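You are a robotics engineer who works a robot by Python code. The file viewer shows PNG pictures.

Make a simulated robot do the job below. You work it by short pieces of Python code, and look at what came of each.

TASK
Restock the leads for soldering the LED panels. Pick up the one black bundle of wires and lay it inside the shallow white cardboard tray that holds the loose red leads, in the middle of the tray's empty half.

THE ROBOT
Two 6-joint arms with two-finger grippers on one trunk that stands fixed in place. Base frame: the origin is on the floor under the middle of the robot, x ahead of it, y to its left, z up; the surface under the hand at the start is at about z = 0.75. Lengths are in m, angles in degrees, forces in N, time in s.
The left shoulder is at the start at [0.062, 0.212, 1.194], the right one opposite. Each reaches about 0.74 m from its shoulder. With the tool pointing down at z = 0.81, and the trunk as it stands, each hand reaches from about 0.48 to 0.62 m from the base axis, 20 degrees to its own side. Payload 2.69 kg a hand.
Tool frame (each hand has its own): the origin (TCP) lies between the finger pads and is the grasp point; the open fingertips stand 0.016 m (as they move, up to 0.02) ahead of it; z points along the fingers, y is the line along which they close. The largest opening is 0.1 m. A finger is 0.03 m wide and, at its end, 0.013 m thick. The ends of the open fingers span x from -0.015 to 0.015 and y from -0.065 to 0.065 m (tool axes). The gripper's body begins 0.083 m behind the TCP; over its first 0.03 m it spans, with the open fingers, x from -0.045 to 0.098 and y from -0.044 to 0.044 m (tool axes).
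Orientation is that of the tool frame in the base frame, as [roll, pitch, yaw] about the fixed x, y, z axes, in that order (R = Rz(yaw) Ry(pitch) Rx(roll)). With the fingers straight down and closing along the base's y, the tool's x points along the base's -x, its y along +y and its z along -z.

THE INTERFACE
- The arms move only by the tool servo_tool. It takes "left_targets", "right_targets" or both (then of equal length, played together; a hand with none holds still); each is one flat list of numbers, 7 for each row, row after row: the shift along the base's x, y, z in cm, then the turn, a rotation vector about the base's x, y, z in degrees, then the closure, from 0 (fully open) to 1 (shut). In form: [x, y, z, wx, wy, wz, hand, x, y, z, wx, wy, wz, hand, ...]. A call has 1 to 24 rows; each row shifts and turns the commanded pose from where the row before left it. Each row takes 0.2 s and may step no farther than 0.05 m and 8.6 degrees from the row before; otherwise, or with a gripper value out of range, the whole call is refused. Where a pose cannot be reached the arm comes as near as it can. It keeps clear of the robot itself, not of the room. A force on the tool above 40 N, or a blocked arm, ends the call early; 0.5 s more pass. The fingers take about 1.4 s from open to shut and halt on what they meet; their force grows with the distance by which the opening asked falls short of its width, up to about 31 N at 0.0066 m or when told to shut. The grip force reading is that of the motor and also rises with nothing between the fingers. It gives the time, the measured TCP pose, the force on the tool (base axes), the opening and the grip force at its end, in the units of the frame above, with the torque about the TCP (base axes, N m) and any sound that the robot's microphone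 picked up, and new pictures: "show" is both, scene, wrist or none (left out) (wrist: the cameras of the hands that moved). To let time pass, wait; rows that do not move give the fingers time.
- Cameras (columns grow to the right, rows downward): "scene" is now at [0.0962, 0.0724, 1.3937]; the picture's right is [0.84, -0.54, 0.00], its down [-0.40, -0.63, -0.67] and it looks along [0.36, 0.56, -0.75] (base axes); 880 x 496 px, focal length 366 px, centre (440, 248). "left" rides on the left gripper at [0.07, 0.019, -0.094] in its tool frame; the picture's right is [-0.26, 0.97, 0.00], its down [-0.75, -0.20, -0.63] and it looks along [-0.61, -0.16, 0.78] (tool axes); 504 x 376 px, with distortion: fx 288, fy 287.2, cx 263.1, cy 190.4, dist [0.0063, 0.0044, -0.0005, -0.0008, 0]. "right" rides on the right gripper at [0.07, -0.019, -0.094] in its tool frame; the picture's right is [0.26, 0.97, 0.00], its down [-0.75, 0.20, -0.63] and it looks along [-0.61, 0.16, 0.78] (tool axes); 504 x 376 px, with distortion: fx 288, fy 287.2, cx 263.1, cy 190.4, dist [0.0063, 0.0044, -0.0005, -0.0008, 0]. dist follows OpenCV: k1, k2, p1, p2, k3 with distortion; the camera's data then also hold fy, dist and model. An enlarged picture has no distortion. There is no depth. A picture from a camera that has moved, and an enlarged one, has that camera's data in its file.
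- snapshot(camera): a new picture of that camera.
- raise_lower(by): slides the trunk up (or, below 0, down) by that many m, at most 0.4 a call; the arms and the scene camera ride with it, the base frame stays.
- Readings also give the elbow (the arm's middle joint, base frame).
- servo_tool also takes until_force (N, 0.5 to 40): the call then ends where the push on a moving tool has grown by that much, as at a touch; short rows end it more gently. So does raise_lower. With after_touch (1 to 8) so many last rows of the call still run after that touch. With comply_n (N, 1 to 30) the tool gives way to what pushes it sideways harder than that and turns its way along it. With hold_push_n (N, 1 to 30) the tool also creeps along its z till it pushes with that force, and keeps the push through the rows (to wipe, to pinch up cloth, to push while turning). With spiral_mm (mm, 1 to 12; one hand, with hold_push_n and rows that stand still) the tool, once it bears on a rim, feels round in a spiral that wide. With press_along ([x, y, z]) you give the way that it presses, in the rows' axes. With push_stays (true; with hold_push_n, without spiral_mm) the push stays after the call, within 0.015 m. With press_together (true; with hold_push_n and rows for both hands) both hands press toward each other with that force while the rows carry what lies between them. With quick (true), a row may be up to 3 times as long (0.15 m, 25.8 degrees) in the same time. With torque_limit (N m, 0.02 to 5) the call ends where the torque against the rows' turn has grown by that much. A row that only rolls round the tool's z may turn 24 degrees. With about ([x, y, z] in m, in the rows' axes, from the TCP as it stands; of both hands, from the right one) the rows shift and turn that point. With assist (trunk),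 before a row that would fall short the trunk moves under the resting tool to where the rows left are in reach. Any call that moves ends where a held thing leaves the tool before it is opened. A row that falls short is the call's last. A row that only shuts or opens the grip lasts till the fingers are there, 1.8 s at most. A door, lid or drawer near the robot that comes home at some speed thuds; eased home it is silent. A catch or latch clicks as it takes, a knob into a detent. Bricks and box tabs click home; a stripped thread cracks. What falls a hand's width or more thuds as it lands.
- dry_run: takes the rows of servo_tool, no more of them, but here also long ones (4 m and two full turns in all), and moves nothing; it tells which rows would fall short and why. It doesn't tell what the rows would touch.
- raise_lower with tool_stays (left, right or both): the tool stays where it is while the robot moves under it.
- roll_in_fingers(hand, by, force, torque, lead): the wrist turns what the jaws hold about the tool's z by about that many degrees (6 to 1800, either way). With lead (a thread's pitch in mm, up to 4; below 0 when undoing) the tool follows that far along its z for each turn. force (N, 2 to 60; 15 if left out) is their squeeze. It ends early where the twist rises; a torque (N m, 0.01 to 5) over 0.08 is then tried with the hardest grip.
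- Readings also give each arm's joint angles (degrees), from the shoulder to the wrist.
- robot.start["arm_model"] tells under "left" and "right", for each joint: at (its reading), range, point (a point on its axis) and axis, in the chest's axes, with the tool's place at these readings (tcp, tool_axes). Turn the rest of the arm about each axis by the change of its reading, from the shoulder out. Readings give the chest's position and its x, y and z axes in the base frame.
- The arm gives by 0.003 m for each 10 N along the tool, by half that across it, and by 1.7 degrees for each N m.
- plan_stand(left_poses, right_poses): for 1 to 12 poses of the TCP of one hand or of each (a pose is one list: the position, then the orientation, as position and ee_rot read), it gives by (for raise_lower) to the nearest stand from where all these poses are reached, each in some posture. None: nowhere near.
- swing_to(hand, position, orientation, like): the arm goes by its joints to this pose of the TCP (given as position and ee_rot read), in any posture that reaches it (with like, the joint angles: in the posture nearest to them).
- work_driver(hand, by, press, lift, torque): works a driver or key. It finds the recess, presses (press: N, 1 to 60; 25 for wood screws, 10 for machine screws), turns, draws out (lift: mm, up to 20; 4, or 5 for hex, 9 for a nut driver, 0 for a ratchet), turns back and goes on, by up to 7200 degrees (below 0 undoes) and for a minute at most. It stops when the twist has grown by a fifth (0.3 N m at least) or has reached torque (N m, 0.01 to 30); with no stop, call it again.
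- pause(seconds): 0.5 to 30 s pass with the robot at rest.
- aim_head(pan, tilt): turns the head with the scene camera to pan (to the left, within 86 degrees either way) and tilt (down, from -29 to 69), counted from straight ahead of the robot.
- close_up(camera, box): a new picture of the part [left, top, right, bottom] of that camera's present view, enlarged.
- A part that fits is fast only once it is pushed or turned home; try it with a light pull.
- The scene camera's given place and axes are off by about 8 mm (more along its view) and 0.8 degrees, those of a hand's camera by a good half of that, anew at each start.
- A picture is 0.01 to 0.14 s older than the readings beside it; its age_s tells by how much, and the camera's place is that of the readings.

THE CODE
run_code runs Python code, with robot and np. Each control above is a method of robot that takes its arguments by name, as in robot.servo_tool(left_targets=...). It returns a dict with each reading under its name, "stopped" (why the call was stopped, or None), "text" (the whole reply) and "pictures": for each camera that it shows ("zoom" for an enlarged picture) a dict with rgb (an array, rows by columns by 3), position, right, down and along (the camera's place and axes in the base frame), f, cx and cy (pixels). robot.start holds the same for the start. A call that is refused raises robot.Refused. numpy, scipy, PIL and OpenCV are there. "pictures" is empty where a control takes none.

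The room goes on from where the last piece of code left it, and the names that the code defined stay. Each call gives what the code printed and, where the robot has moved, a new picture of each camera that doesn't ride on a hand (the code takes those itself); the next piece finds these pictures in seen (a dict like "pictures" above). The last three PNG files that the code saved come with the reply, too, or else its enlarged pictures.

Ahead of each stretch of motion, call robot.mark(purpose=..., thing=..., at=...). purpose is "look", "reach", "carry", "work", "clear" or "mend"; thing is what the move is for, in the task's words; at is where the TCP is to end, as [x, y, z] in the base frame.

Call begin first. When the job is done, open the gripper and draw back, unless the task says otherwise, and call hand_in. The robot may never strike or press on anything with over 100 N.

Request:
begin()

```text
The code runs in /workdir/runs/start0.
t: 0.0
left_position: [0.2329, 0.3532, 0.9329]
left_ee_rot: [180.0, -0.1, -180.0]
left_wrist_force: [0.2, -0.1, 0.4]
left_torque: [0.0, 0.07, 0.01]
left_grip_width: 0.1002
left_grip_force: 0.1
left_joint angles: [-25.0, 102.9, 0.0, 128.2, -94.4, 62.7, -145.5]
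left_elbow: [0.0787, 0.4937, 1.2496]
right_position: [0.5224, 0.0646, 1.0553]
right_ee_rot: [-180.0, -0.1, 179.9]
right_wrist_force: [0.4, 1.2, 0.3]
right_torque: [-0.04, 0.01, 0.0]
right_grip_width: 0.1002
right_grip_force: 0.0
right_joint angles: [87.3, -6.1, 0.0, 34.2, -163.9, 114.0, -149.1]
right_elbow: [0.355, -0.0954, 1.1912]
trunk travel left (down, up): [-0.75, 0.19]
chest position: [0.0009, 0.0009, 1.1917]
chest axes: [[1.0, 0.0, -0.0001], [0.0, 1.0, -0.0002], [0.0001, 0.0002, 1.0]]
head pan, tilt: [57.5, 48.3]
at 0 s; pictures: scene
```

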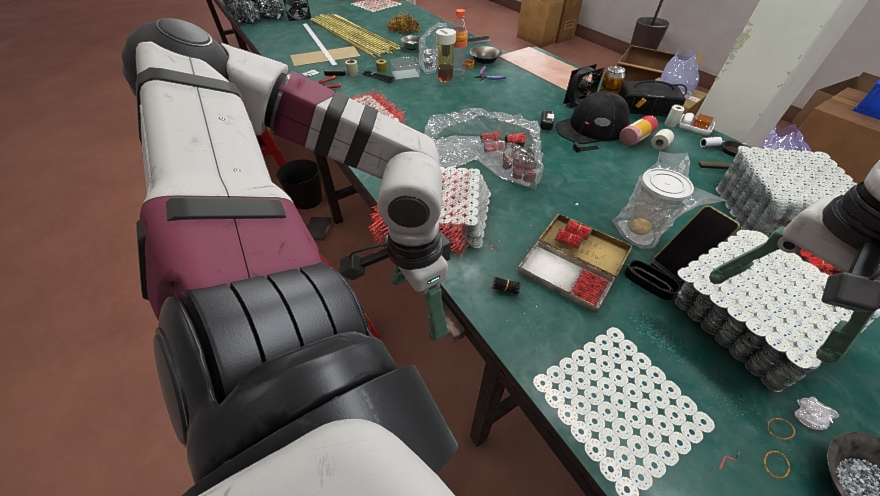

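```python
print(robot.start.keys())
p=robot.start['pictures']['scene']
print({k:v for k,v in p.items() if k!='rgb'})
r=robot.close_up(camera='scene',box=[470,200,670,320])
print(r['text'])
z1=r['pictures']['zoom']
print({k:v for k,v in z1.items() if k!='rgb'}, z1['rgb'].shape)
r=robot.close_up(camera='scene',box=[470,260,550,310])
z2=r['pictures']['zoom']
print({k:v for k,v in z2.items() if k!='rgb'}, z2['rgb'].shape)
r=robot.snapshot(camera='left')
l0=r['pictures']['left']
print({k:v for k,v in l0.items() if k!='rgb'})
from PIL import Image
Image.fromarray(z1['rgb']).save('z1.png');Image.fromarray(z2['rgb']).save('z2.png');Image.fromarray(l0['rgb']).save('l0.png')
print(robot.start['arm_model'])
```

```text
dict_keys(['stopped', 'text', 't', 'left_position', 'left_ee_rot', 'left_wrist_force', 'left_torque', 'left_grip_width', 'left_grip_force', 'left_joint angles', 'left_elbow', 'right_position', 'right_ee_rot', 'right_wrist_force', 'right_torque', 'right_grip_width', 'right_grip_force', 'right_joint angles', 'right_elbow', 'trunk travel left (down, up)', 'chest position', 'chest axes', 'head pan, tilt', 'pictures', 'arm_model'])
{'position': array([0.0962, 0.0724, 1.3937]), 'right': array([ 0.8431, -0.5378,  0.    ]), 'down': array([-0.4014, -0.6293, -0.6655]), 'along': array([ 0.3579,  0.5611, -0.7464]), 'f': 365.7, 'cx': 440.0, 'cy': 248.0, 'age_s': 0.024}
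4.13 times; it has an f, cx and cy of its own
{'position': array([0.0962, 0.0724, 1.3937]), 'right': array([ 0.8431, -0.5378,  0.    ]), 'down': array([-0.4014, -0.6293, -0.6655]), 'along': array([ 0.3579,  0.5611, -0.7464]), 'f': 1511.7, 'cx': -97.3, 'cy': 198.4, 'age_s': 0.024} (496, 880, 3)
{'position': array([0.0962, 0.0724, 1.3937]), 'right': array([ 0.8431, -0.5378,  0.    ]), 'down': array([-0.4014, -0.6293, -0.6655]), 'along': array([ 0.3579,  0.5611, -0.7464]), 'f': 3628.1, 'cx': -254.4, 'cy': -119.0, 'age_s': 0.024} (496, 880, 3)
{'position': array([0.1623, 0.3721, 1.0274]), 'right': array([ 2.591e-01,  9.658e-01, -8.000e-04]), 'down': array([ 0.7497, -0.2006,  0.6307]), 'along': array([ 0.609 , -0.1641, -0.776 ]), 'f': 288.0, 'cx': 263.1, 'cy': 190.4, 'fy': 287.2, 'dist': array([ 0.0063,  0.0044, -0.0005, -0.0008,  0.    ]), 'model': 'radial', 'age_s': 0.042}
{'left': {'at': [-24.97, 102.93, 0.0, 128.17, -94.4, 62.65, -145.5], 'range': [[-66.0, 170.0], [-23.0, 147.0], [0.0, 0.0], [2.0, 144.0], [-164.0, 164.0], [-115.0, 115.0], [-172.0, 172.0]], 'point': [[0.0698, 0.1478, 0.0001], [0.0618, 0.2115, 0.0018], [0.0591, 0.2954, 0.0217], [0.0777, 0.4947, 0.057], [0.1476, 0.48, 0.0206], [0.2326, 0.3526, -0.053], [0.2326, 0.3526, -0.108]], 'axis': [[0.0, -0.9553, -0.2957], [0.9066, 0.1248, -0.4032], [0.0, 0.0, 0.0], [-0.4209, 0.1964, -0.8856], [-0.7321, 0.5029, 0.4595], [0.5663, 0.8242, 0.0003], [-0.0001, -0.0003, 1.0]], 'slides': [False, False, False, False, False, False, False], 'tcp': [0.2326, 0.3526, -0.258], 'tool_axes': [[-1.0, -0.0001, -0.0001], [-0.0001, 1.0, 0.0003], [0.0001, 0.0003, -1.0]]}, 'right': {'at': [87.33, -6.15, 0.0, 34.23, -163.87, 113.97, -149.15], 'range': [[-66.0, 170.0], [-23.0, 147.0], [0.0, 0.0], [2.0, 144.0], [-164.0, 164.0], [-115.0, 115.0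], [-172.0, 172.0]], 'point': [[0.0698, -0.1483, 0.0], [0.0888, -0.2072, 0.0173], [0.1679, -0.1756, 0.0037], [0.3539, -0.0938, -0.0018], [0.4261, -0.0596, 0.0047], [0.5225, 0.0642, 0.0697], [0.5225, 0.0642, 0.0147]], 'axis': [[0.0, -0.9554, 0.2953], [-0.0465, -0.295, -0.9544], [0.0, 0.0, 0.0], [0.3956, -0.8827, 0.2536], [0.7845, 0.4684, 0.4065], [-0.5127, 0.8586, 0.0003], [0.0, 0.0004, -1.0]], 'slides': [False, False, False, False, False, False, False], 'tcp': [0.5225, 0.0643, -0.1353], 'tool_axes': [[-1.0, 0.0001, 0.0], [0.0001, 1.0, 0.0004], [0.0, 0.0004, -1.0]]}}
at 0 s; pictures: z1.png, z2.png, l0.png
```

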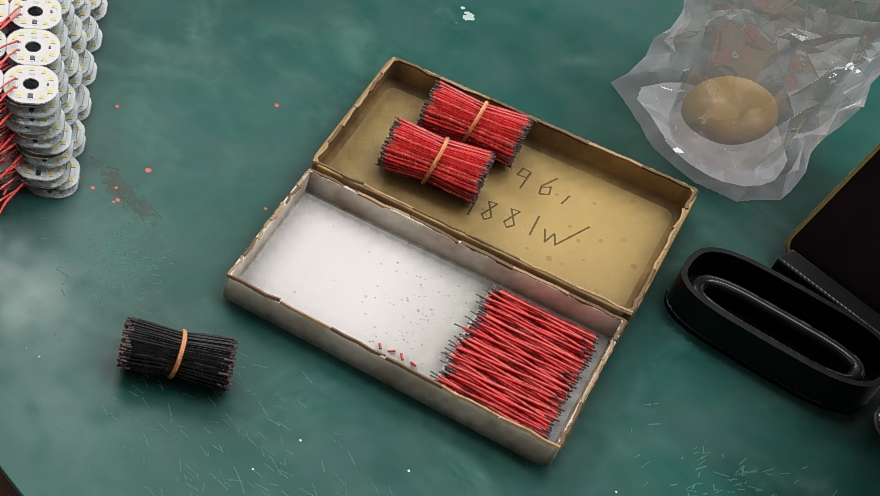

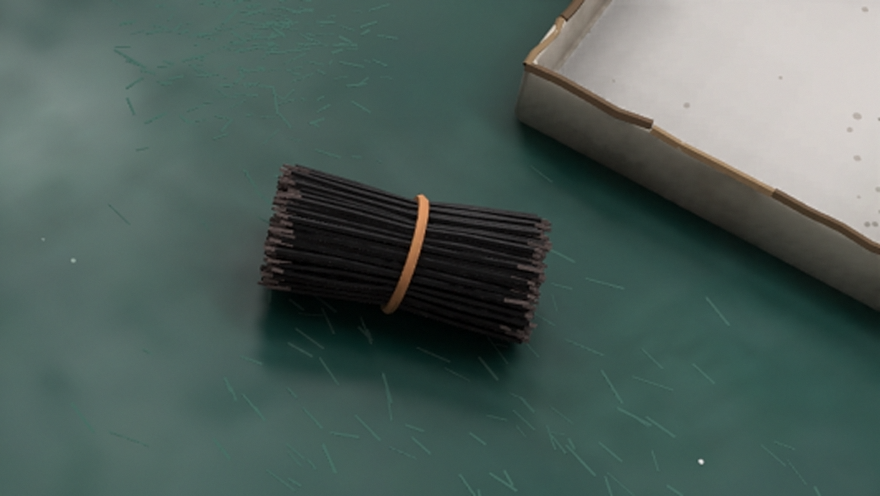

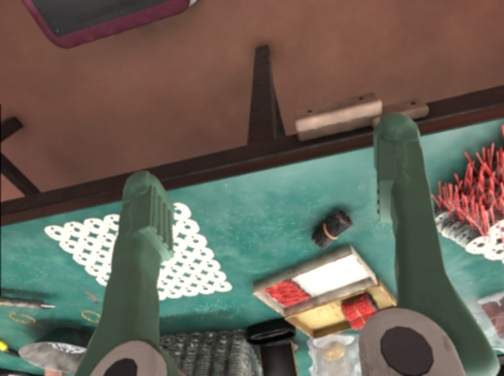

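```python
r=robot.close_up(camera='left',box=[240,190,410,330])
z3=r['pictures']['zoom']
print({k:v for k,v in z3.items() if k!='rgb'}, z3['rgb'].shape)
r=robot.snapshot(camera='right')
r0=r['pictures']['right']
print({k:v for k,v in r0.items() if k!='rgb'})
Image.fromarray(z3['rgb']).resize((1008,752),Image.LANCZOS).save('z3.png');Image.fromarray(r0['rgb']).save('r0.png')
def ray(p,u,v):
    d=np.array(p['along'])+np.array(p['right'])*(u-p['cx'])/p['f']+np.array(p['down'])*(v-p['cy'])/p.get('fy',p['f'])
    return np.array(p['position']),d/np.linalg.norm(d)
def onz(p,u,v,z):
    o,d=ray(p,u,v); return o+d*(z-o[2])/d[2]
def proj(p,P):
    q=np.array(P)-p['position']; a=q@p['along']
    return np.array([p['cx']+p['f']*(q@p['right'])/a, p['cy']+p.get('fy',p['f'])*(q@p['down'])/a])
def tri(*obs):
    A=np.zeros((3,3));b=np.zeros(3);rs=[]
    for p,u,v in obs:
        o,d=ray(p,u,v);M=np.eye(3)-np.outer(d,d);A+=M;b+=M@o;rs.append((o,M))
    X=np.linalg.solve(A,b);return X,[np.linalg.norm(M@(X-o)) for o,M in rs]
np.set_printoptions(precision=4,suppress=True)
for n,(u,v) in dict(A=(227,275),B=(311,170),C=(627,319),D=(557,448)).items(): print(n,onz(z1,u,v,0.77))
print('bottom',onz(z1,224,298,0.75),onz(z1,547,466,0.75))
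for u,v in [(275,226),(538,280),(405,253)]: print(onz(z2,u,v,0.765))
```

```text
{'position': array([0.1623, 0.3721, 1.0274]), 'right': array([ 2.591e-01,  9.658e-01, -8.000e-04]), 'down': array([ 0.7497, -0.2006,  0.6307]), 'along': array([ 0.609 , -0.1641, -0.776 ]), 'f': 772.7, 'cx': 86.0, 'cy': 1.0, 'age_s': 0.042} (376, 504, 3)
{'position': array([0.4532, 0.045 , 1.1514]), 'right': array([-2.572e-01,  9.664e-01, -3.000e-04]), 'down': array([0.7494, 0.1997, 0.6313]), 'along': array([ 0.6101,  0.1622, -0.7756]), 'f': 288.0, 'cx': 263.1, 'cy': 190.4, 'fy': 287.2, 'dist': array([ 0.0063,  0.0044, -0.0005, -0.0008,  0.    ]), 'model': 'radial', 'age_s': 0.033}
A [0.5107 0.4033 0.77  ]
B [0.6003 0.4359 0.77  ]
C [0.6656 0.2699 0.77  ]
D [0.5744 0.2359 0.77  ]
bottom [0.5122 0.4026 0.75  ] [0.5775 0.2366 0.75  ]
[0.44   0.4007 0.765 ]
[0.4781 0.3596 0.765 ]
[0.4589 0.3802 0.765 ]
at 0 s; pictures: z3.png, r0.png
```

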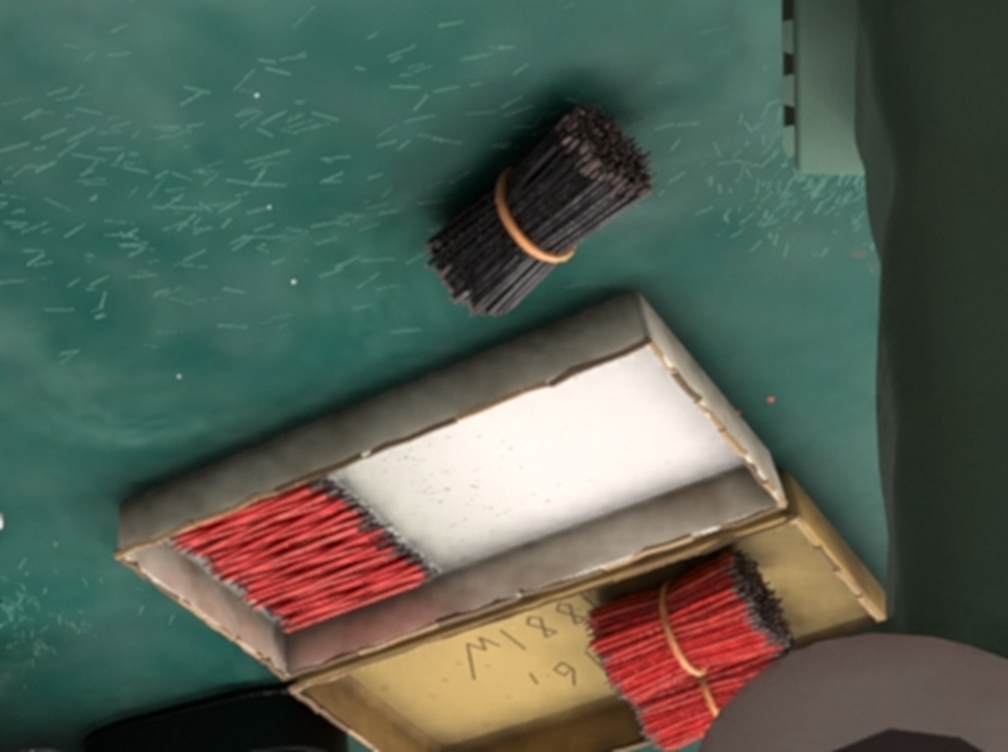

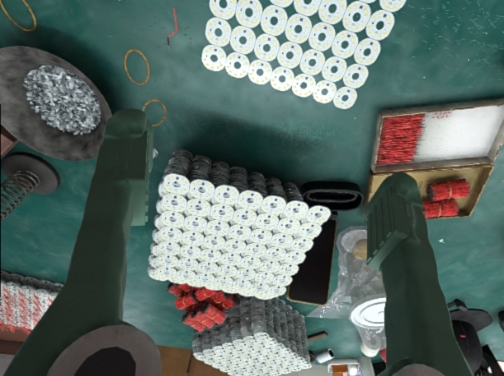

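```python
r=robot.close_up(camera='right',box=[360,85,504,195])
z4=r['pictures']['zoom']
Image.fromarray(z4['rgb']).resize((1008,752),Image.LANCZOS).save('z4.png')
for n,(a,b) in dict(A=((227,275),(650,342)),B=((311,170),(785,508)),C=((627,319),(288,680)),D=((557,448),(117,556)),Ab=((224,298),(637,292)),Db=((547,466),(120,503)),dot=((409,470.5),(179,377)),dot2=((301,440),(294,282)),red=((265,208.5),(771,399))).items():
    print(n,tri((z1,*a),(z3,b[0]/2,b[1]/2)), onz(z3,b[0]/2,b[1]/2,0.77 if len(n)==1 else .75))
print(tri((z2,405,253),(z3,537/2,212/2)))
print(tri((z2,275,226),(z3,607/2,152/2)))
print(tri((z2,538,280),(z3,468/2,268/2)))
```

```text
A (array([0.5173, 0.409 , 0.7614]), [np.float64(0.0011383512580438288), np.float64(0.0011383512580436916)]) [0.5072 0.4086 0.77  ]
B (array([0.6089, 0.4428, 0.7605]), [np.float64(0.001271553422464549), np.float64(0.0012715534224644008)]) [0.5947 0.4414 0.77  ]
C (array([0.6778, 0.2747, 0.7577]), [np.float64(0.000981391212449561), np.float64(0.000981391212449585)]) [0.6558 0.2795 0.77  ]
D (array([0.5841, 0.2397, 0.7591]), [np.float64(0.001350163876038012), np.float64(0.0013501638760379806)]) [0.5689 0.2455 0.77  ]
Ab (array([0.5194, 0.4091, 0.7415]), [np.float64(0.0021723456318436243), np.float64(0.0021723456318437466)]) [0.5113 0.4096 0.75  ]
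Db (array([0.5863, 0.2399, 0.7393]), [np.float64(0.0007975625106184646), np.float64(0.0007975625106184328)]) [0.5716 0.2451 0.75  ]
dot (array([0.5262, 0.2754, 0.7399]), [np.float64(0.001281153266687491), np.float64(0.0012811532666876131)]) [0.515  0.2793 0.75  ]
dot2 (array([0.4926, 0.3176, 0.7404]), [np.float64(0.0012657778866041205), np.float64(0.0012657778866043126)]) [0.4831 0.32   0.75  ]
red (array([0.581 , 0.4452, 0.7415]), [np.float64(0.0009215414262668888), np.float64(0.000921541426266873)]) [0.5696 0.4438 0.75  ]
(array([0.4654, 0.3859, 0.7553]), [np.float64(0.0010256192811272545), np.float64(0.0010256192811273644)])
(array([0.4437, 0.4044, 0.7597]), [np.float64(0.0010243679070242855), np.float64(0.0010243679070242383)])
(array([0.4866, 0.3661, 0.7519]), [np.float64(0.0005903332384047615), np.float64(0.0005903332384048119)])
at 0 s; pictures: z4.png
```

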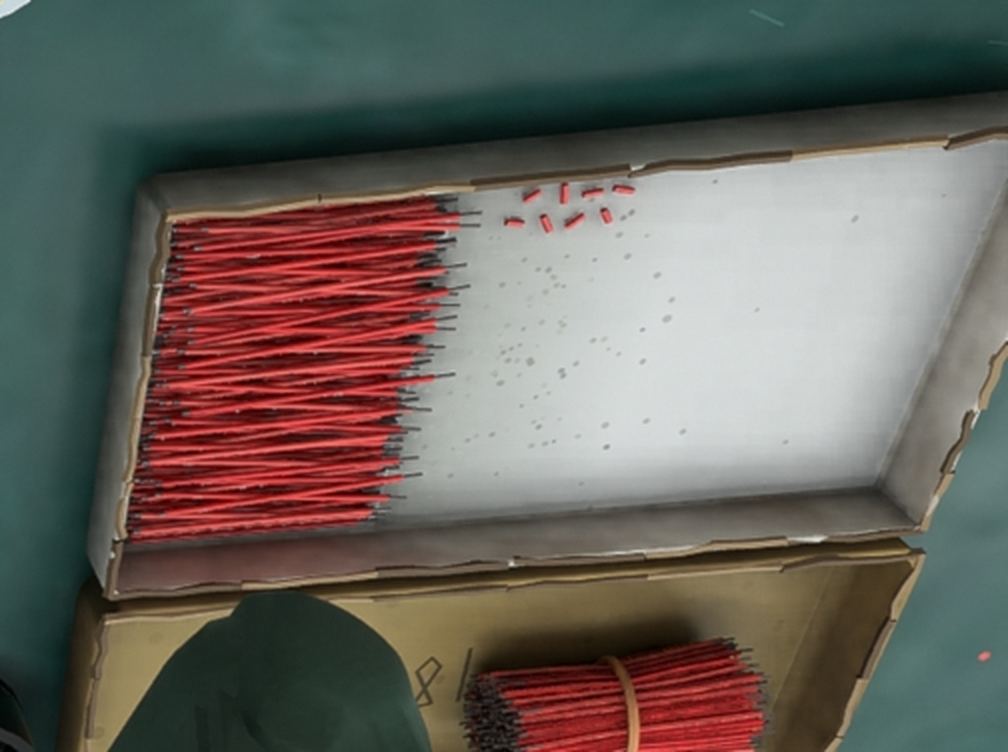

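```python
for n,(a,b,c) in dict(B=((311,170),(785,508),(925,532)),C=((627,319),(288,680),(107,599)),D=((557,448),(117,556),(166,213)),Db=((547,466),(120,503),(140,180)),red=((265,208.5),(771,399),(984,656))).items():
    s=(z1,*a);l=(z3,b[0]/2,b[1]/2);rr=(z4,c[0]/2,c[1]/2)
    print(n,tri(s,l,rr)[0],np.array(tri(s,l,rr)[1]),'sr',tri(s,rr)[0],'lr',tri(l,rr)[0],np.array(tri(l,rr)[1]))
for uv in [(450,220),(380,515),(880,485),(135,535)]: print(onz(z4,uv[0]/2,uv[1]/2,0.748))
from scipy.spatial.transform import Rotation as Rot
for yaw in (43,-137):
  for P in ([0.462,0.384,0.84],[0.462,0.384,0.76]):
    d=(np.array(P)-robot.start['left_position'])*100
    print(yaw,P,robot.dry_run(left_targets=[*d,0,0,yaw,0.4])['text'])
for yaw in (21,-69):
  for P in ([0.575,0.379,0.82],[0.575,0.379,0.76]):
    d=(np.array(P)-robot.start['left_position'])*100
    print(yaw,P,robot.dry_run(left_targets=[*d,0,0,yaw,0.4])['text'])
```

```text
B [0.5979 0.4414 0.7748] [0.0073 0.0058 0.0106] sr [0.5901 0.4288 0.7925] lr [0.5978 0.4457 0.7755] [0.0076 0.0076]
C [0.6671 0.278  0.7691] [0.0074 0.0044 0.0093] sr [0.6526 0.2679 0.7922] lr [0.6659 0.2819 0.7702] [0.0061 0.0061]
D [0.5769 0.2436 0.7685] [0.0071 0.003  0.0083] sr [0.571  0.2385 0.7823] lr [0.5759 0.2474 0.7699] [0.005 0.005]
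Db [0.5779 0.2441 0.7501] [0.0073 0.0036 0.0086] sr [0.5714 0.2385 0.7659] lr [0.5764 0.248  0.7515] [0.0053 0.0053]
red [0.5949 0.4549 0.7585] [0.0249 0.023  0.0477] sr [0.5877 0.4418 0.7881] lr [0.6074 0.4641 0.7617] [0.0351 0.0351]
[0.5722 0.3249 0.748 ]
[0.6438 0.3543 0.748 ]
[0.6052 0.4656 0.748 ]
[0.6644 0.2995 0.748 ]
43 [0.462, 0.384, 0.84] every row is in reach
43 [0.462, 0.384, 0.76] every row is in reach
-137 [0.462, 0.384, 0.84] left hand would fall short: row 1 (row 1: joint 6 at its end (1 is at the shoulder); short by 0.211 m and 115.0 degrees; another posture of the arm reaches the last pose; with assist the robot looks for a place from which the rows are in reach)
-137 [0.462, 0.384, 0.76] left hand would fall short: row 1 (row 1: joint 6 at its end (1 is at the shoulder); short by 0.247 m and 116.0 degrees; another posture of the arm reaches the last pose; with assist the robot looks for a place from which the rows are in reach)
21 [0.575, 0.379, 0.82] left hand would fall short: row 1 (row 1: joint 6 at its end (1 is at the shoulder); short by 0.082 m and 5.0 degrees; the last pose is in reach with the trunk moved by -0.05 m; with assist the robot looks for a place from which the rows are in reach)
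21 [0.575, 0.379, 0.76] left hand would fall short: row 1 (row 1: joint 6 at its end (1 is at the shoulder); short by 0.121 m and 6.0 degrees; the last pose is in reach with the trunk moved by -0.15 m; with assist the robot looks for a place from which the rows are in reach)
-69 [0.575, 0.379, 0.82] left hand would fall short: row 1 (row 1: joint 6 at its end (1 is at the shoulder); short by 0.283 m and 54.0 degrees; the last pose is in reach with the trunk moved by -0.05 m; with assist the robot looks for a place from which the rows are in reach)
-69 [0.575, 0.379, 0.76] left hand would fall short: row 1 (row 1: joint 6 at its end (1 is at the shoulder); short by 0.303 m and 55.0 degrees; the last pose is in reach with the trunk moved by -0.15 m; with assist the robot looks for a place from which the rows are in reach)
at 0 s; pictures: scene
```

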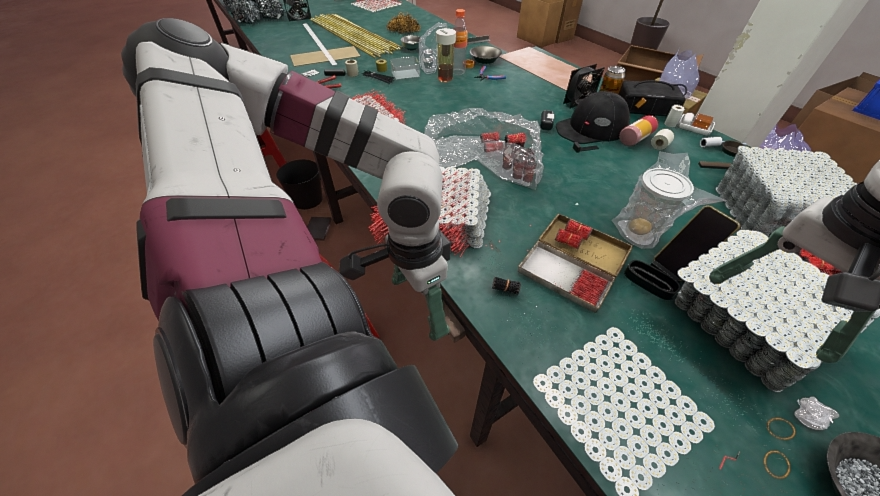

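```python
from scipy.optimize import least_squares
M=robot.start['arm_model']['left']
def fk(q,chest=np.array([0.0009,0.0009,1.1917])):
    R=np.eye(3);t=np.zeros(3);pts=[]
    for i in range(7):
        ax=np.array(M['axis'][i]);p=np.array(M['point'][i]);pts.append(R@p+t+chest)
        if np.linalg.norm(ax)<.5: continue
        Ri=Rot.from_rotvec(ax/np.linalg.norm(ax)*np.radians(q[i]-M['at'][i])).as_matrix()
        t=R@(p-Ri@p)+t;R=R@Ri
    return R@np.array(M['tcp'])+t+chest,R@np.array(M['tool_axes']).T,pts
R0=np.diag([-1.,1,-1])
def Ryaw(y): return Rot.from_euler('z',y,degrees=True).as_matrix()@R0
def ik(P,R,dz,q0):
    ch=np.array([0.0009,0.0009,1.1917+dz])
    def full(x): return np.r_[x[:2],0,x[2:]]
    def f(x):
        p,r,_=fk(full(x),ch);return np.r_[(p-P)*10,Rot.from_matrix(r@R.T).as_rotvec()]
    s=least_squares(f,np.r_[q0[:2],q0[3:]]);q=full(s.x);return q,np.linalg.norm(s.fun),fk(q,ch)[2][3]
np.set_printoptions(precision=3,suppress=True,linewidth=200)
for dz in (0,-0.1,-0.15,-0.2):
    print('dz',dz)
    q=np.array(M['at'])
    for P,y in (([0.233,0.353,0.933],0),([0.44,0.384,0.86],-47),([0.461,0.384,0.765],-47),([0.572,0.38,0.82],-47),([0.572,0.38,0.765],-47),([0.572,0.38,0.765],-69),([0.572,0.38,0.765],21)):
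        q,e,el=ik(np.array(P),Ryaw(y),dz,q);print(P,y,q.round(0),round(e,3),el)
for uv in [(445,290),(520,390),(600,490),(330,160)]: print('edge',onz(p,*uv,0.75))
print('stack left',onz(p,480,248,0.75),onz(p,460,255,0.75),onz(p,490,200,0.75))
print('stack right',onz(p,678,303,0.75),onz(p,778,392,0.75))
```

```text
dz 0
[0.233, 0.353, 0.933] 0 [ -25.  102.    0.  128.  -95.   63. -145.] 0.0 [0.077 0.496 1.245]
[0.44, 0.384, 0.86] -47 [  24.   47.    0.   77. -135.  104. -229.] 0.0 [0.206 0.412 1.027]
[0.461, 0.384, 0.765] -47 [  26.   37.    0.   56. -145.   88. -239.] 0.0 [0.223 0.374 1.003]
[0.572, 0.38, 0.82] -47 [  60.   34.    0.    6. -153.   69. -251.] 0.075 [0.339 0.325 1.117]
[0.572, 0.38, 0.765] -47 [  54.   32.    0.    5. -152.   58. -252.] 0.179 [0.328 0.321 1.086]
[0.572, 0.38, 0.765] -69 [  54.   32.    0.    5. -152.   58. -274.] 0.179 [0.328 0.321 1.086]
[0.572, 0.38, 0.765] 21 [  54.   32.    0.    5. -152.   58. -184.] 0.179 [0.328 0.321 1.086]
dz -0.1
[0.233, 0.353, 0.933] 0 [  -1.  106.    0.  129.  -79.   89. -142.] 0.187 [0.098 0.49  1.17 ]
[0.44, 0.384, 0.86] -47 [  32.   55.    0.   83. -126.  116. -223.] 0.0 [0.225 0.432 0.975]
[0.461, 0.384, 0.765] -47 [  29.   45.    0.   72. -138.  104. -232.] 0.0 [0.225 0.403 0.933]
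[0.572, 0.38, 0.82] -47 [  61.   39.    0.   26. -153.   94. -246.] 0.0 [0.334 0.344 1.032]
[0.572, 0.38, 0.765] -47 [  65.   36.    0.    6. -155.   78. -251.] 0.014 [0.345 0.327 1.042]
[0.572, 0.38, 0.765] -69 [  65.   36.    0.    6. -155.   78. -273.] 0.014 [0.345 0.327 1.042]
[0.572, 0.38, 0.765] 21 [  65.   36.    0.    6. -155.   78. -183.] 0.014 [0.345 0.327 1.042]
dz -0.15
[0.233, 0.353, 0.933] 0 [  13.  104.    0.  126.  -72.  104. -141.] 0.22 [0.106 0.49  1.116]
[0.44, 0.384, 0.86] -47 [  38.   58.    0.   83. -122.  122. -222.] 0.0 [0.237 0.437 0.952]
[0.461, 0.384, 0.765] -47 [  32.   49.    0.   75. -134.  111. -229.] 0.0 [0.233 0.414 0.905]
[0.572, 0.38, 0.82] -47 [  63.   41.    0.   31. -153.  102. -245.] 0.0 [0.335 0.35  0.998]
[0.572, 0.38, 0.765] -47 [  61.   39.    0.   25. -153.   93. -247.] 0.0 [0.334 0.343 0.982]
[0.572, 0.38, 0.765] -69 [  61.   39.    0.   25. -153.   93. -269.] 0.0 [0.334 0.343 0.982]
[0.572, 0.38, 0.765] 21 [  61.   39.    0.   25. -153.   93. -179.] 0.0 [0.334 0.343 0.982]
dz -0.2
[0.233, 0.353, 0.933] 0 [  26.  102.    0.  121.  -66.  115. -140.] 0.211 [0.115 0.489 1.068]
[0.44, 0.384, 0.86] -47 [  45.   60.    0.   81. -120.  128. -221.] 0.0 [0.251 0.437 0.93 ]
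[0.461, 0.384, 0.765] -47 [  36.   52.    0.   77. -130.  117. -227.] 0.0 [0.243 0.421 0.879]
[0.572, 0.38, 0.82] -47 [  68.   43.    0.   32. -154.  108. -245.] 0.0 [0.338 0.351 0.974]
[0.572, 0.38, 0.765] -47 [  63.   41.    0.   31. -153.  102. -245.] 0.0 [0.334 0.35  0.946]
[0.572, 0.38, 0.765] -69 [  63.   41.    0.   31. -153.  102. -267.] 0.0 [0.334 0.35  0.946]
[0.572, 0.38, 0.765] 21 [  63.   41.    0.   31. -153.  102. -177.] 0.0 [0.334 0.35  0.946]
edge [0.349 0.449 0.75 ]
edge [0.344 0.2   0.75 ]
edge [0.346 0.023 0.75 ]
edge [0.317 1.032 0.75 ]
stack left [0.484 0.506 0.75 ] [0.432 0.513 0.75 ] [0.61  0.629 0.75 ]
stack right [0.74  0.161 0.75 ] [ 0.721 -0.045  0.75 ]
at 0 s; pictures: none, as the robot has not moved
```

```python
def prof(n,ramp=3):
    w=np.minimum(1,np.minimum(np.arange(1,n+1),np.arange(n,0,-1))/(ramp+.0));return w/w.sum()
def rows(d,rv,c0,c1,n,ramp=3):
    w=prof(n,ramp);s=np.cumsum(w);out=[]
    for i in range(n): out+=[*(np.array(d)*100*w[i]),*(np.array(rv)*w[i]),float(np.clip(c0+(c1-c0)*s[i],0,1))]
    return [float(x) for x in out]
P0=np.array(robot.start['left_position']);P1=np.array([0.461,0.385,0.93])
rw=rows(P1-P0,[0,0,133],0,0.35,18)
print(robot.dry_run(left_targets=rw)['text'])
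q=np.array(M['at'])
for s in np.linspace(0,1,7):
    q,e,el=ik(P0+(P1-P0)*s,Ryaw(133*s),0,q);print(q.round(0),round(e,3))
for dz in (-0.115,-0.125,-0.135):
  for P,y in (([0.461,0.385,0.805],133),([0.461,0.385,0.765],133),([0.52,0.38,0.815],122),([0.572,0.381,0.81],111),([0.572,0.381,0.765],111),([0.58,0.385,0.76],111)):
    q,e,el=ik(np.array(P),Ryaw(y),dz,q);print(dz,P,y,q.round(0),round(e,3))
def eul(y): return list(Rot.from_matrix(Ryaw(y)).as_euler('xyz',degrees=True))
print(robot.plan_stand(left_poses=[[0.461,0.385,0.805,*eul(133)],[0.461,0.385,0.765,*eul(133)],[0.577,0.383,0.81,*eul(111)],[0.577,0.383,0.762,*eul(111)]])['text'])
```

```text
every row is in reach
[ -25.  102.    0.  128.  -95.   63. -145.] 0.0
[  -7.   82.    0.  122. -100.   88. -129.] 0.0
[   3.   72.    0.  114. -106.  100. -112.] 0.0
[  11.   64.    0.  106. -112.  107.  -95.] 0.0
[  19.   59.    0.   97. -118.  111.  -79.] 0.0
[  26.   54.    0.   87. -125.  113.  -64.] 0.0
[  33.   50.    0.   76. -132.  112.  -48.] 0.0
-0.115 [0.461, 0.385, 0.805] 133 [  32.   49.    0.   76. -133.  111.  -49.] 0.0
-0.115 [0.461, 0.385, 0.765] 133 [  29.   46.    0.   73. -136.  106.  -51.] 0.0
-0.115 [0.52, 0.38, 0.815] 122 [  45.   44.    0.   57. -143.  109.  -67.] 0.0
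-0.115 [0.572, 0.381, 0.81] 111 [  61.   39.    0.   26. -153.   95.  -88.] 0.0
-0.115 [0.572, 0.381, 0.765] 111 [  64.   37.    0.   10. -155.   82.  -93.] 0.0
-0.115 [0.58, 0.385, 0.76] 111 [  65.   37.    0.    6. -155.   77.  -94.] 0.043
-0.125 [0.461, 0.385, 0.805] 133 [  33.   50.    0.   76. -132.  112.  -48.] 0.0
-0.125 [0.461, 0.385, 0.765] 133 [  30.   47.    0.   74. -135.  107.  -50.] 0.0
-0.125 [0.52, 0.38, 0.815] 122 [  46.   44.    0.   58. -143.  110.  -67.] 0.0
-0.125 [0.572, 0.381, 0.81] 111 [  61.   40.    0.   28. -153.   97.  -88.] 0.0
-0.125 [0.572, 0.381, 0.765] 111 [  62.   38.    0.   17. -154.   87.  -91.] 0.0
-0.125 [0.58, 0.385, 0.76] 111 [  66.   37.    0.    6. -155.   79.  -94.] 0.033
-0.135 [0.461, 0.385, 0.805] 133 [ 102.   50.    0.  -67. -168.   43.  -88.] 0.0
-0.135 [0.461, 0.385, 0.765] 133 [  96.   47.    0.  -66. -161.   39.  -92.] 0.0
-0.135 [0.52, 0.38, 0.815] 122 [  97.   44.    0.  -47. -165.   57.  -93.] 0.0
-0.135 [0.572, 0.381, 0.81] 111 [  83.   40.    0.  -17. -161.   75.  -98.] 0.0
-0.135 [0.572, 0.381, 0.765] 111 [  75.   38.    0.   -9. -158.   75.  -97.] 0.0
-0.135 [0.58, 0.385, 0.76] 111 [  68.   38.    0.    6. -156.   81.  -94.] 0.023
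by: None
at 0 s; pictures: scene
```

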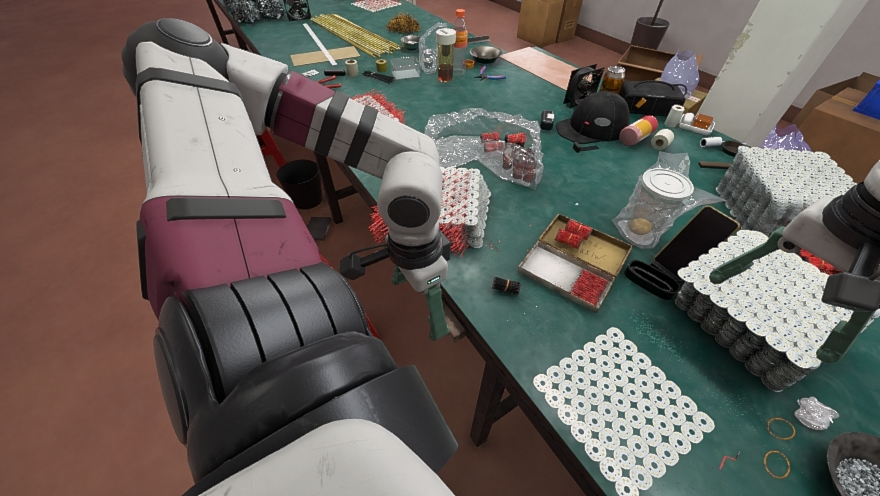

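```python
P1=np.array([0.461,0.385,0.905])
robot.mark(purpose='reach',thing='black bundle of wires',at=[0.461,0.385,0.768])
r=robot.servo_tool(left_targets=rows(P1-P0,[0,0,133],0,0.35,18),show='wrist')
print(r['text']);last=r
l1=r['pictures']['left'];Image.fromarray(l1['rgb']).resize((1008,752),Image.LANCZOS).save('l1.png')
c=proj(l1,[0.461,0.385,0.762]);print(c)
z5=robot.close_up(camera='left',box=[int(c[0]-63),int(c[1]-47),int(c[0]+63),int(c[1]+47)])['pictures']['zoom']
Image.fromarray(z5['rgb']).resize((1008,752),Image.LANCZOS).save('z5.png')
```

```text
t: 4.0
left_position: [0.4626, 0.3843, 0.9046]
left_ee_rot: [179.7, 0.0, -46.8]
left_wrist_force: [0.6, -1.9, -1.2]
left_torque: [0.01, 0.0, -0.02]
left_grip_width: 0.0649
left_grip_force: 0.1
left_joint angles: [31.5, 48.2, 0.0, 73.8, -134.5, 109.4, -49.8]
left_elbow: [0.232, 0.4104, 1.0495]
right_position: [0.5228, 0.0649, 1.0549]
right_ee_rot: [-180.0, -0.1, 179.9]
right_wrist_force: [0.1, 0.2, 0.1]
right_torque: [0.03, -0.01, -0.01]
right_grip_width: 0.1002
right_grip_force: 0.1
right_joint angles: [87.4, -6.2, 0.0, 34.0, -163.9, 113.8, -149.2]
right_elbow: [0.3524, -0.0917, 1.1934]
left joints allow a turn about the tool's z of: [120.0, -220.0]
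trunk travel left (down, up): [-0.75, 0.19]
chest position: [0.0011, 0.0008, 1.1917]
chest axes: [[1.0, 0.0, -0.0004], [0.0, 1.0, -0.0002], [0.0004, 0.0002, 1.0]]
head pan, tilt: [57.5, 48.3]
[262.612  77.022]
at 4 s; pictures: scene, l1.png, z5.png
```

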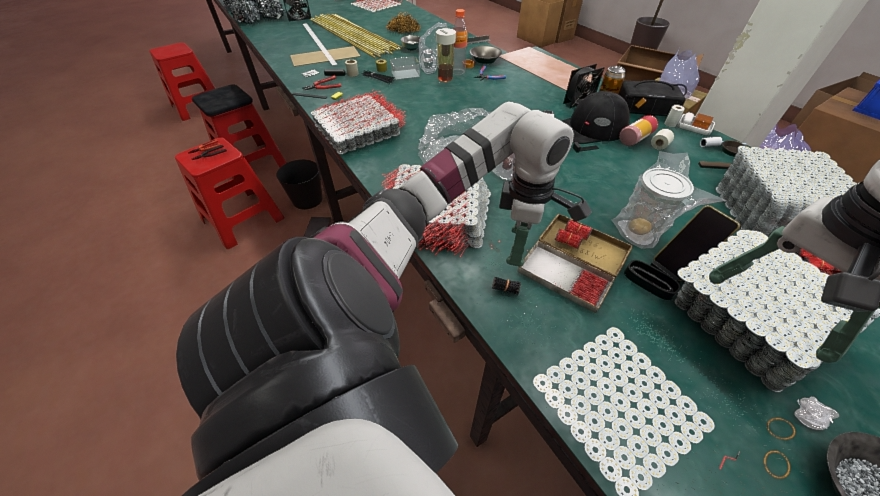

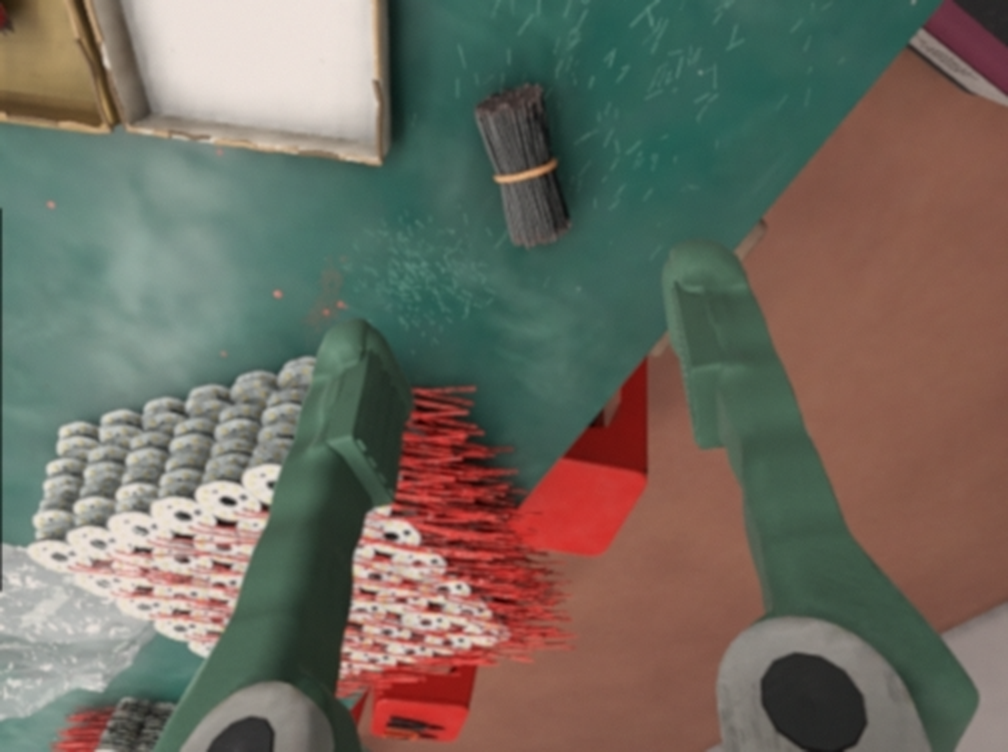

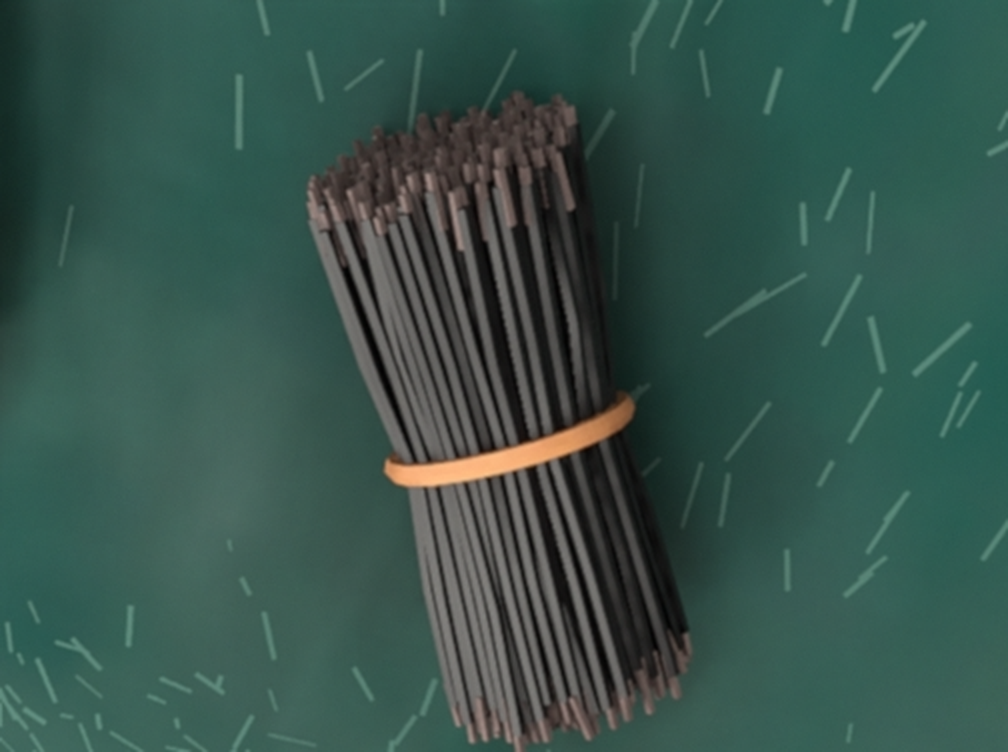

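```python
np.set_printoptions(precision=4)
print({k:v for k,v in l1.items() if k!='rgb'})
for n,(a,b,c) in dict(A=((227,275),(650,342),(381,165)),B=((311,170),(785,508),(125,130)),red=((265,208.5),(771,399),(220,152))).items():
    s=(z1,*a);l=(z3,b[0]/2,b[1]/2);m=(l1,c[0]/2,c[1]/2)
    print(n,tri(s,l,m)[0],np.array(tri(s,l,m)[1]),'sm',tri(s,m)[0],'lm',tri(l,m)[0],np.array(tri(l,m)[1]))
for a,c in (((148.5,170),(278,294)),((277,105),(51,204))): print(tri((z1,*a),(l1,c[0]/2,c[1]/2)))
print('ctr',tri((z2,405,253),(z3,537/2,212/2),(z5,510/2,432/2)))
for z in (0.757,0.762):
  e1=onz(z5,443/2,150/2,z);e2=onz(z5,572/2,695/2,z);b1=onz(z5,385/2,467/2,z);b2=onz(z5,635/2,403/2,z)
  print(e1,e2,(e1+e2)/2,(b1+b2)/2,np.linalg.norm(e2-e1),np.linalg.norm(b1-b2),np.degrees(np.arctan2(*(e2-e1)[1::-1])))
```

```text
{'position': array([0.4974, 0.3197, 0.9992]), 'right': array([-0.8817, -0.4717,  0.0071]), 'down': array([-0.3626,  0.6871,  0.6298]), 'along': array([-0.3019,  0.5526, -0.7768]), 'f': 288.0, 'cx': 263.1, 'cy': 190.4, 'fy': 287.2, 'dist': array([ 0.0063,  0.0044, -0.0005, -0.0008,  0.    ]), 'model': 'radial', 'age_s': 0.039}
A [0.5114 0.4092 0.7676] [0.0045 0.0007 0.0046] sm [0.5109 0.4082 0.77  ] lm [0.5097 0.4109 0.7692] [0.0023 0.0023]
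B [0.6016 0.4424 0.7669] [0.0047 0.0009 0.0047] sm [0.5957 0.4367 0.7773] lm [0.599  0.4438 0.7689] [0.0023 0.0023]
red [0.5741 0.4444 0.748 ] [0.0041 0.0009 0.004 ] sm [0.5711 0.4409 0.7549] lm [0.5721 0.4458 0.7495] [0.0019 0.0019]
(array([0.5336, 0.4967, 0.7571]), [np.float64(0.002716471248877785), np.float64(0.0027164712488778873)])
(array([0.6234, 0.49  , 0.7673]), [np.float64(0.002576566565619571), np.float64(0.0025765665656194243)])
ctr (array([0.4597, 0.386 , 0.762 ]), [np.float64(0.0042722879217081235), np.float64(0.00046472437630828956), np.float64(0.0040486896520765285)])
[0.4758 0.3707 0.757 ] [0.4374 0.414  0.757 ] [0.4566 0.3923 0.757 ] [0.4573 0.3918 0.757 ] 0.05779411061640369 0.02684701722905307 131.54058254294438
[0.4762 0.3697 0.762 ] [0.4387 0.412  0.762 ] [0.4574 0.3908 0.762 ] [0.4581 0.3903 0.762 ] 0.05660100346082143 0.026292784833738213 131.54058254294438
at 4 s; pictures: none, as the robot has not moved
```

```python
robot.mark(purpose='reach',thing='black bundle of wires',at=[0.459,0.388,0.771])
r=robot.raise_lower(by=-0.09);print(r['text']);last=r
l2=robot.snapshot(camera='left')['pictures']['left'];Image.fromarray(l2['rgb']).resize((1008,752),Image.LANCZOS).save('l2.png')
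print(proj(l2,[0.4585,0.388,0.763])*2)
```

```text
t: 5.6
left_position: [0.4609, 0.3846, 0.815]
left_ee_rot: [179.8, -0.1, -46.9]
left_wrist_force: [-0.1, -1.0, -0.1]
left_torque: [-0.02, 0.0, -0.02]
left_grip_width: 0.0649
left_grip_force: 0.1
left_joint angles: [31.5, 48.3, 0.0, 74.0, -134.3, 109.3, -49.9]
left_elbow: [0.2333, 0.4124, 0.9627]
right_position: [0.5227, 0.065, 0.9672]
right_ee_rot: [-180.0, -0.1, 179.9]
right_wrist_force: [0.2, 0.4, 0.5]
right_torque: [0.01, -0.03, -0.05]
right_grip_width: 0.1002
right_grip_force: 0.1
right_joint angles: [87.4, -6.1, 0.0, 34.3, -163.8, 114.1, -149.1]
right_elbow: [0.3545, -0.0962, 1.1008]
trunk travel left (down, up): [-0.66, 0.28]
chest position: [-0.0009, -0.0002, 1.1013]
chest axes: [[1.0, 0.0, 0.0002], [0.0, 1.0, 0.0], [-0.0002, 0.0, 1.0]]
head pan, tilt: [57.5, 48.3]
[528.5552 269.211 ]
at 6 s; pictures: scene, l2.png
```

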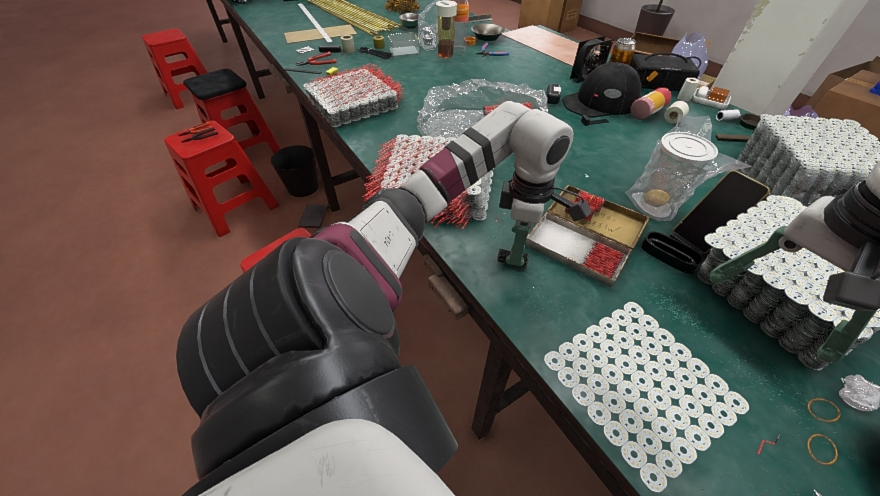

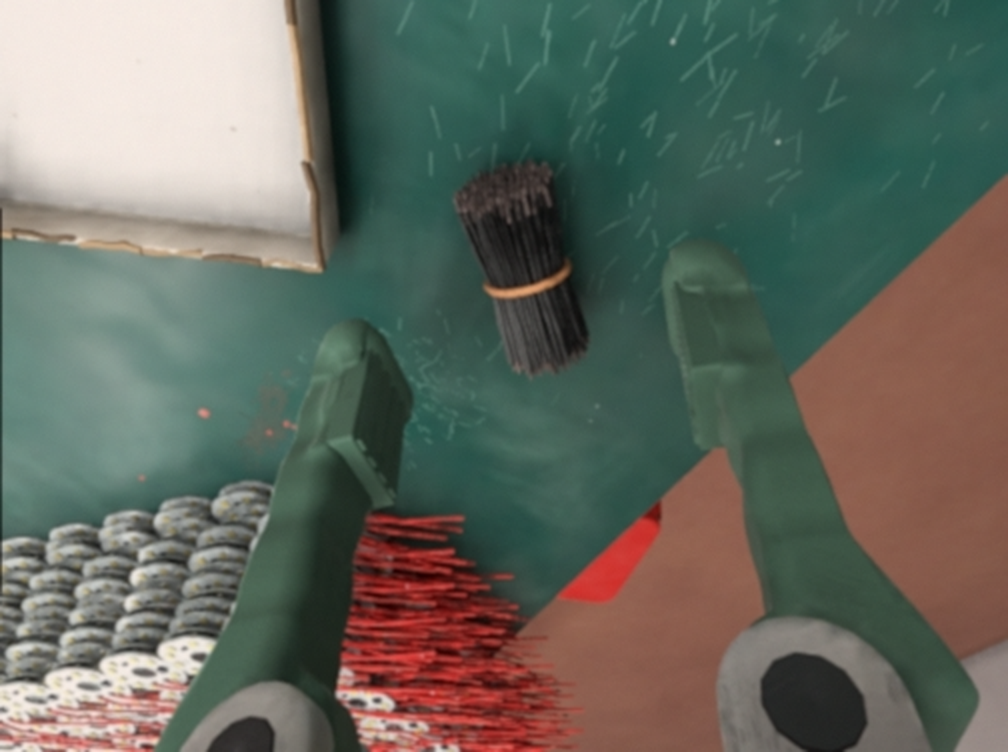

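```python
print('A',tri((l1,381/2,165/2),(l2,323/2,272/2)),tri((z3,325,171),(l2,323/2,272/2)))
print('red',tri((l1,139,147),(l2,204/2,413/2)))
print('band',tri((z5,385/2,467/2),(l2,484/2,286/2)),tri((z5,635/2,403/2),(l2,571/2,264/2)))
print('dot',tri((z3,257/2,95/2),(l2,779/2,142/2)))
for z in (0.76,0.764):
  e1=onz(l2,504/2,190/2,z);e2=onz(l2,549/2,355/2,z);b1=onz(l2,484/2,286/2,z);b2=onz(l2,571/2,264/2,z)
  print(e1,e2,(e1+e2)/2,(b1+b2)/2,np.linalg.norm(e2-e1),np.linalg.norm(b1-b2),np.degrees(np.arctan2(*(e2-e1)[1::-1])))
T=np.array(last['left_position']);Rt=Rot.from_euler('xyz',last['left_ee_rot'],degrees=True).as_matrix()
import cv2
im=np.array(Image.open('l2.png'))
for sy in (-1,1):
  for x in (-.015,0,.015):
    for z in (0.019,0,-0.019):
      u=proj(l2,T+Rt@[x,sy*.0325,z])*2;cv2.circle(im,tuple(int(k) for k in u),3,(255,255,0),-1)
Image.fromarray(im).save('o.png')
```

```text
A (array([0.5102, 0.4153, 0.7644]), [np.float64(0.00028471674821728535), np.float64(0.0002847167482174551)]) (array([0.5088, 0.41  , 0.77  ]), [np.float64(0.0015613050242490275), np.float64(0.0015613050242488326)])
red (array([0.5355, 0.5079, 0.7467]), [np.float64(0.00022715928430778632), np.float64(0.00022715928430773794)])
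band (array([0.4678, 0.3985, 0.7639]), [np.float64(0.00025648002586430214), np.float64(0.00025648002586437077)]) (array([0.4482, 0.3816, 0.7613]), [np.float64(7.876752387021327e-05), np.float64(7.876752387026866e-05)])
dot (array([0.4135, 0.3273, 0.7502]), [np.float64(0.001461755179722653), np.float64(0.0014617551797225874)])
[0.4746 0.3718 0.76  ] [0.4372 0.4137 0.76  ] [0.4559 0.3927 0.76  ] [0.4572 0.3913 0.76  ] 0.05615592353030418 0.02651352729676827 131.7167218076222
[0.4751 0.3704 0.764 ] [0.4388 0.4112 0.764 ] [0.4569 0.3908 0.764 ] [0.4583 0.3894 0.764 ] 0.05466834939705106 0.025811182202814146 131.71672180762218
at 6 s; pictures: o.png
```

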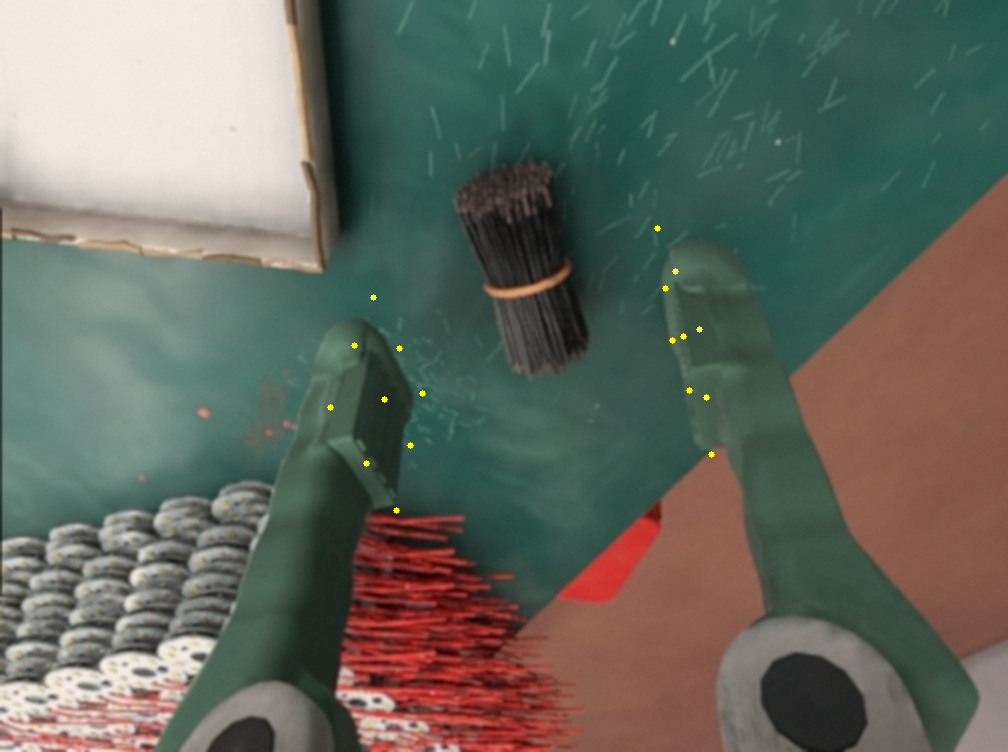

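```python
G=np.array([0.458,0.3895,0.7725])
robot.mark(purpose='reach',thing='black bundle of wires',at=G.tolist())
r=robot.servo_tool(left_targets=rows(G-T,[0,0,-1.4],0.45,0.5,5,2),until_force=6)
print(r['stopped'],r['left_position'],r['left_wrist_force'],r['left_grip_width'])
if not r['stopped']:
    r=robot.servo_tool(left_targets=[0,0,0,0,0,0,0.82])
print(r['text']);last=r
l3=robot.snapshot(camera='left')['pictures']['left'];Image.fromarray(l3['rgb']).resize((1008,752),Image.LANCZOS).save('l3.png')
```

```text
None [0.4569, 0.3892, 0.7716] [-0.3, -0.4, 0.6] 0.0505
t: 9.3
left_position: [0.4572, 0.3894, 0.772]
left_ee_rot: [-180.0, 0.2, -48.5]
left_wrist_force: [0.3, -0.5, 0.0]
left_mean force: [-0.1, 0.06, 0.14]
left_torque: [0.02, 0.01, -0.01]
left_grip_width: 0.0272
left_grip_force: 30.6
left_joint angles: [28.1, 45.7, 0.0, 71.0, -137.3, 103.4, -54.0]
left_elbow: [0.2209, 0.4049, 0.9432]
right_position: [0.524, 0.0653, 0.9673]
right_ee_rot: [-180.0, -0.1, 179.9]
right_wrist_force: [0.2, -0.4, -0.3]
right_mean force: [0.06, 0.03, -0.03]
right_torque: [-0.05, 0.03, -0.01]
right_grip_width: 0.1002
right_grip_force: 0.0
right_joint angles: [87.3, -6.1, 0.0, 34.3, -163.9, 114.1, -149.1]
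right_elbow: [0.3572, -0.0927, 1.1006]
left joints allow a turn about the tool's z of: [110.0, -220.0]
trunk travel left (down, up): [-0.66, 0.28]
chest position: [-0.0004, 0.0001, 1.1013]
chest axes: [[1.0, 0.0, -0.0002], [0.0, 1.0, -0.0002], [0.0002, 0.0002, 1.0]]
head pan, tilt: [57.5, 48.3]
at 9 s; pictures: scene, l3.png
```

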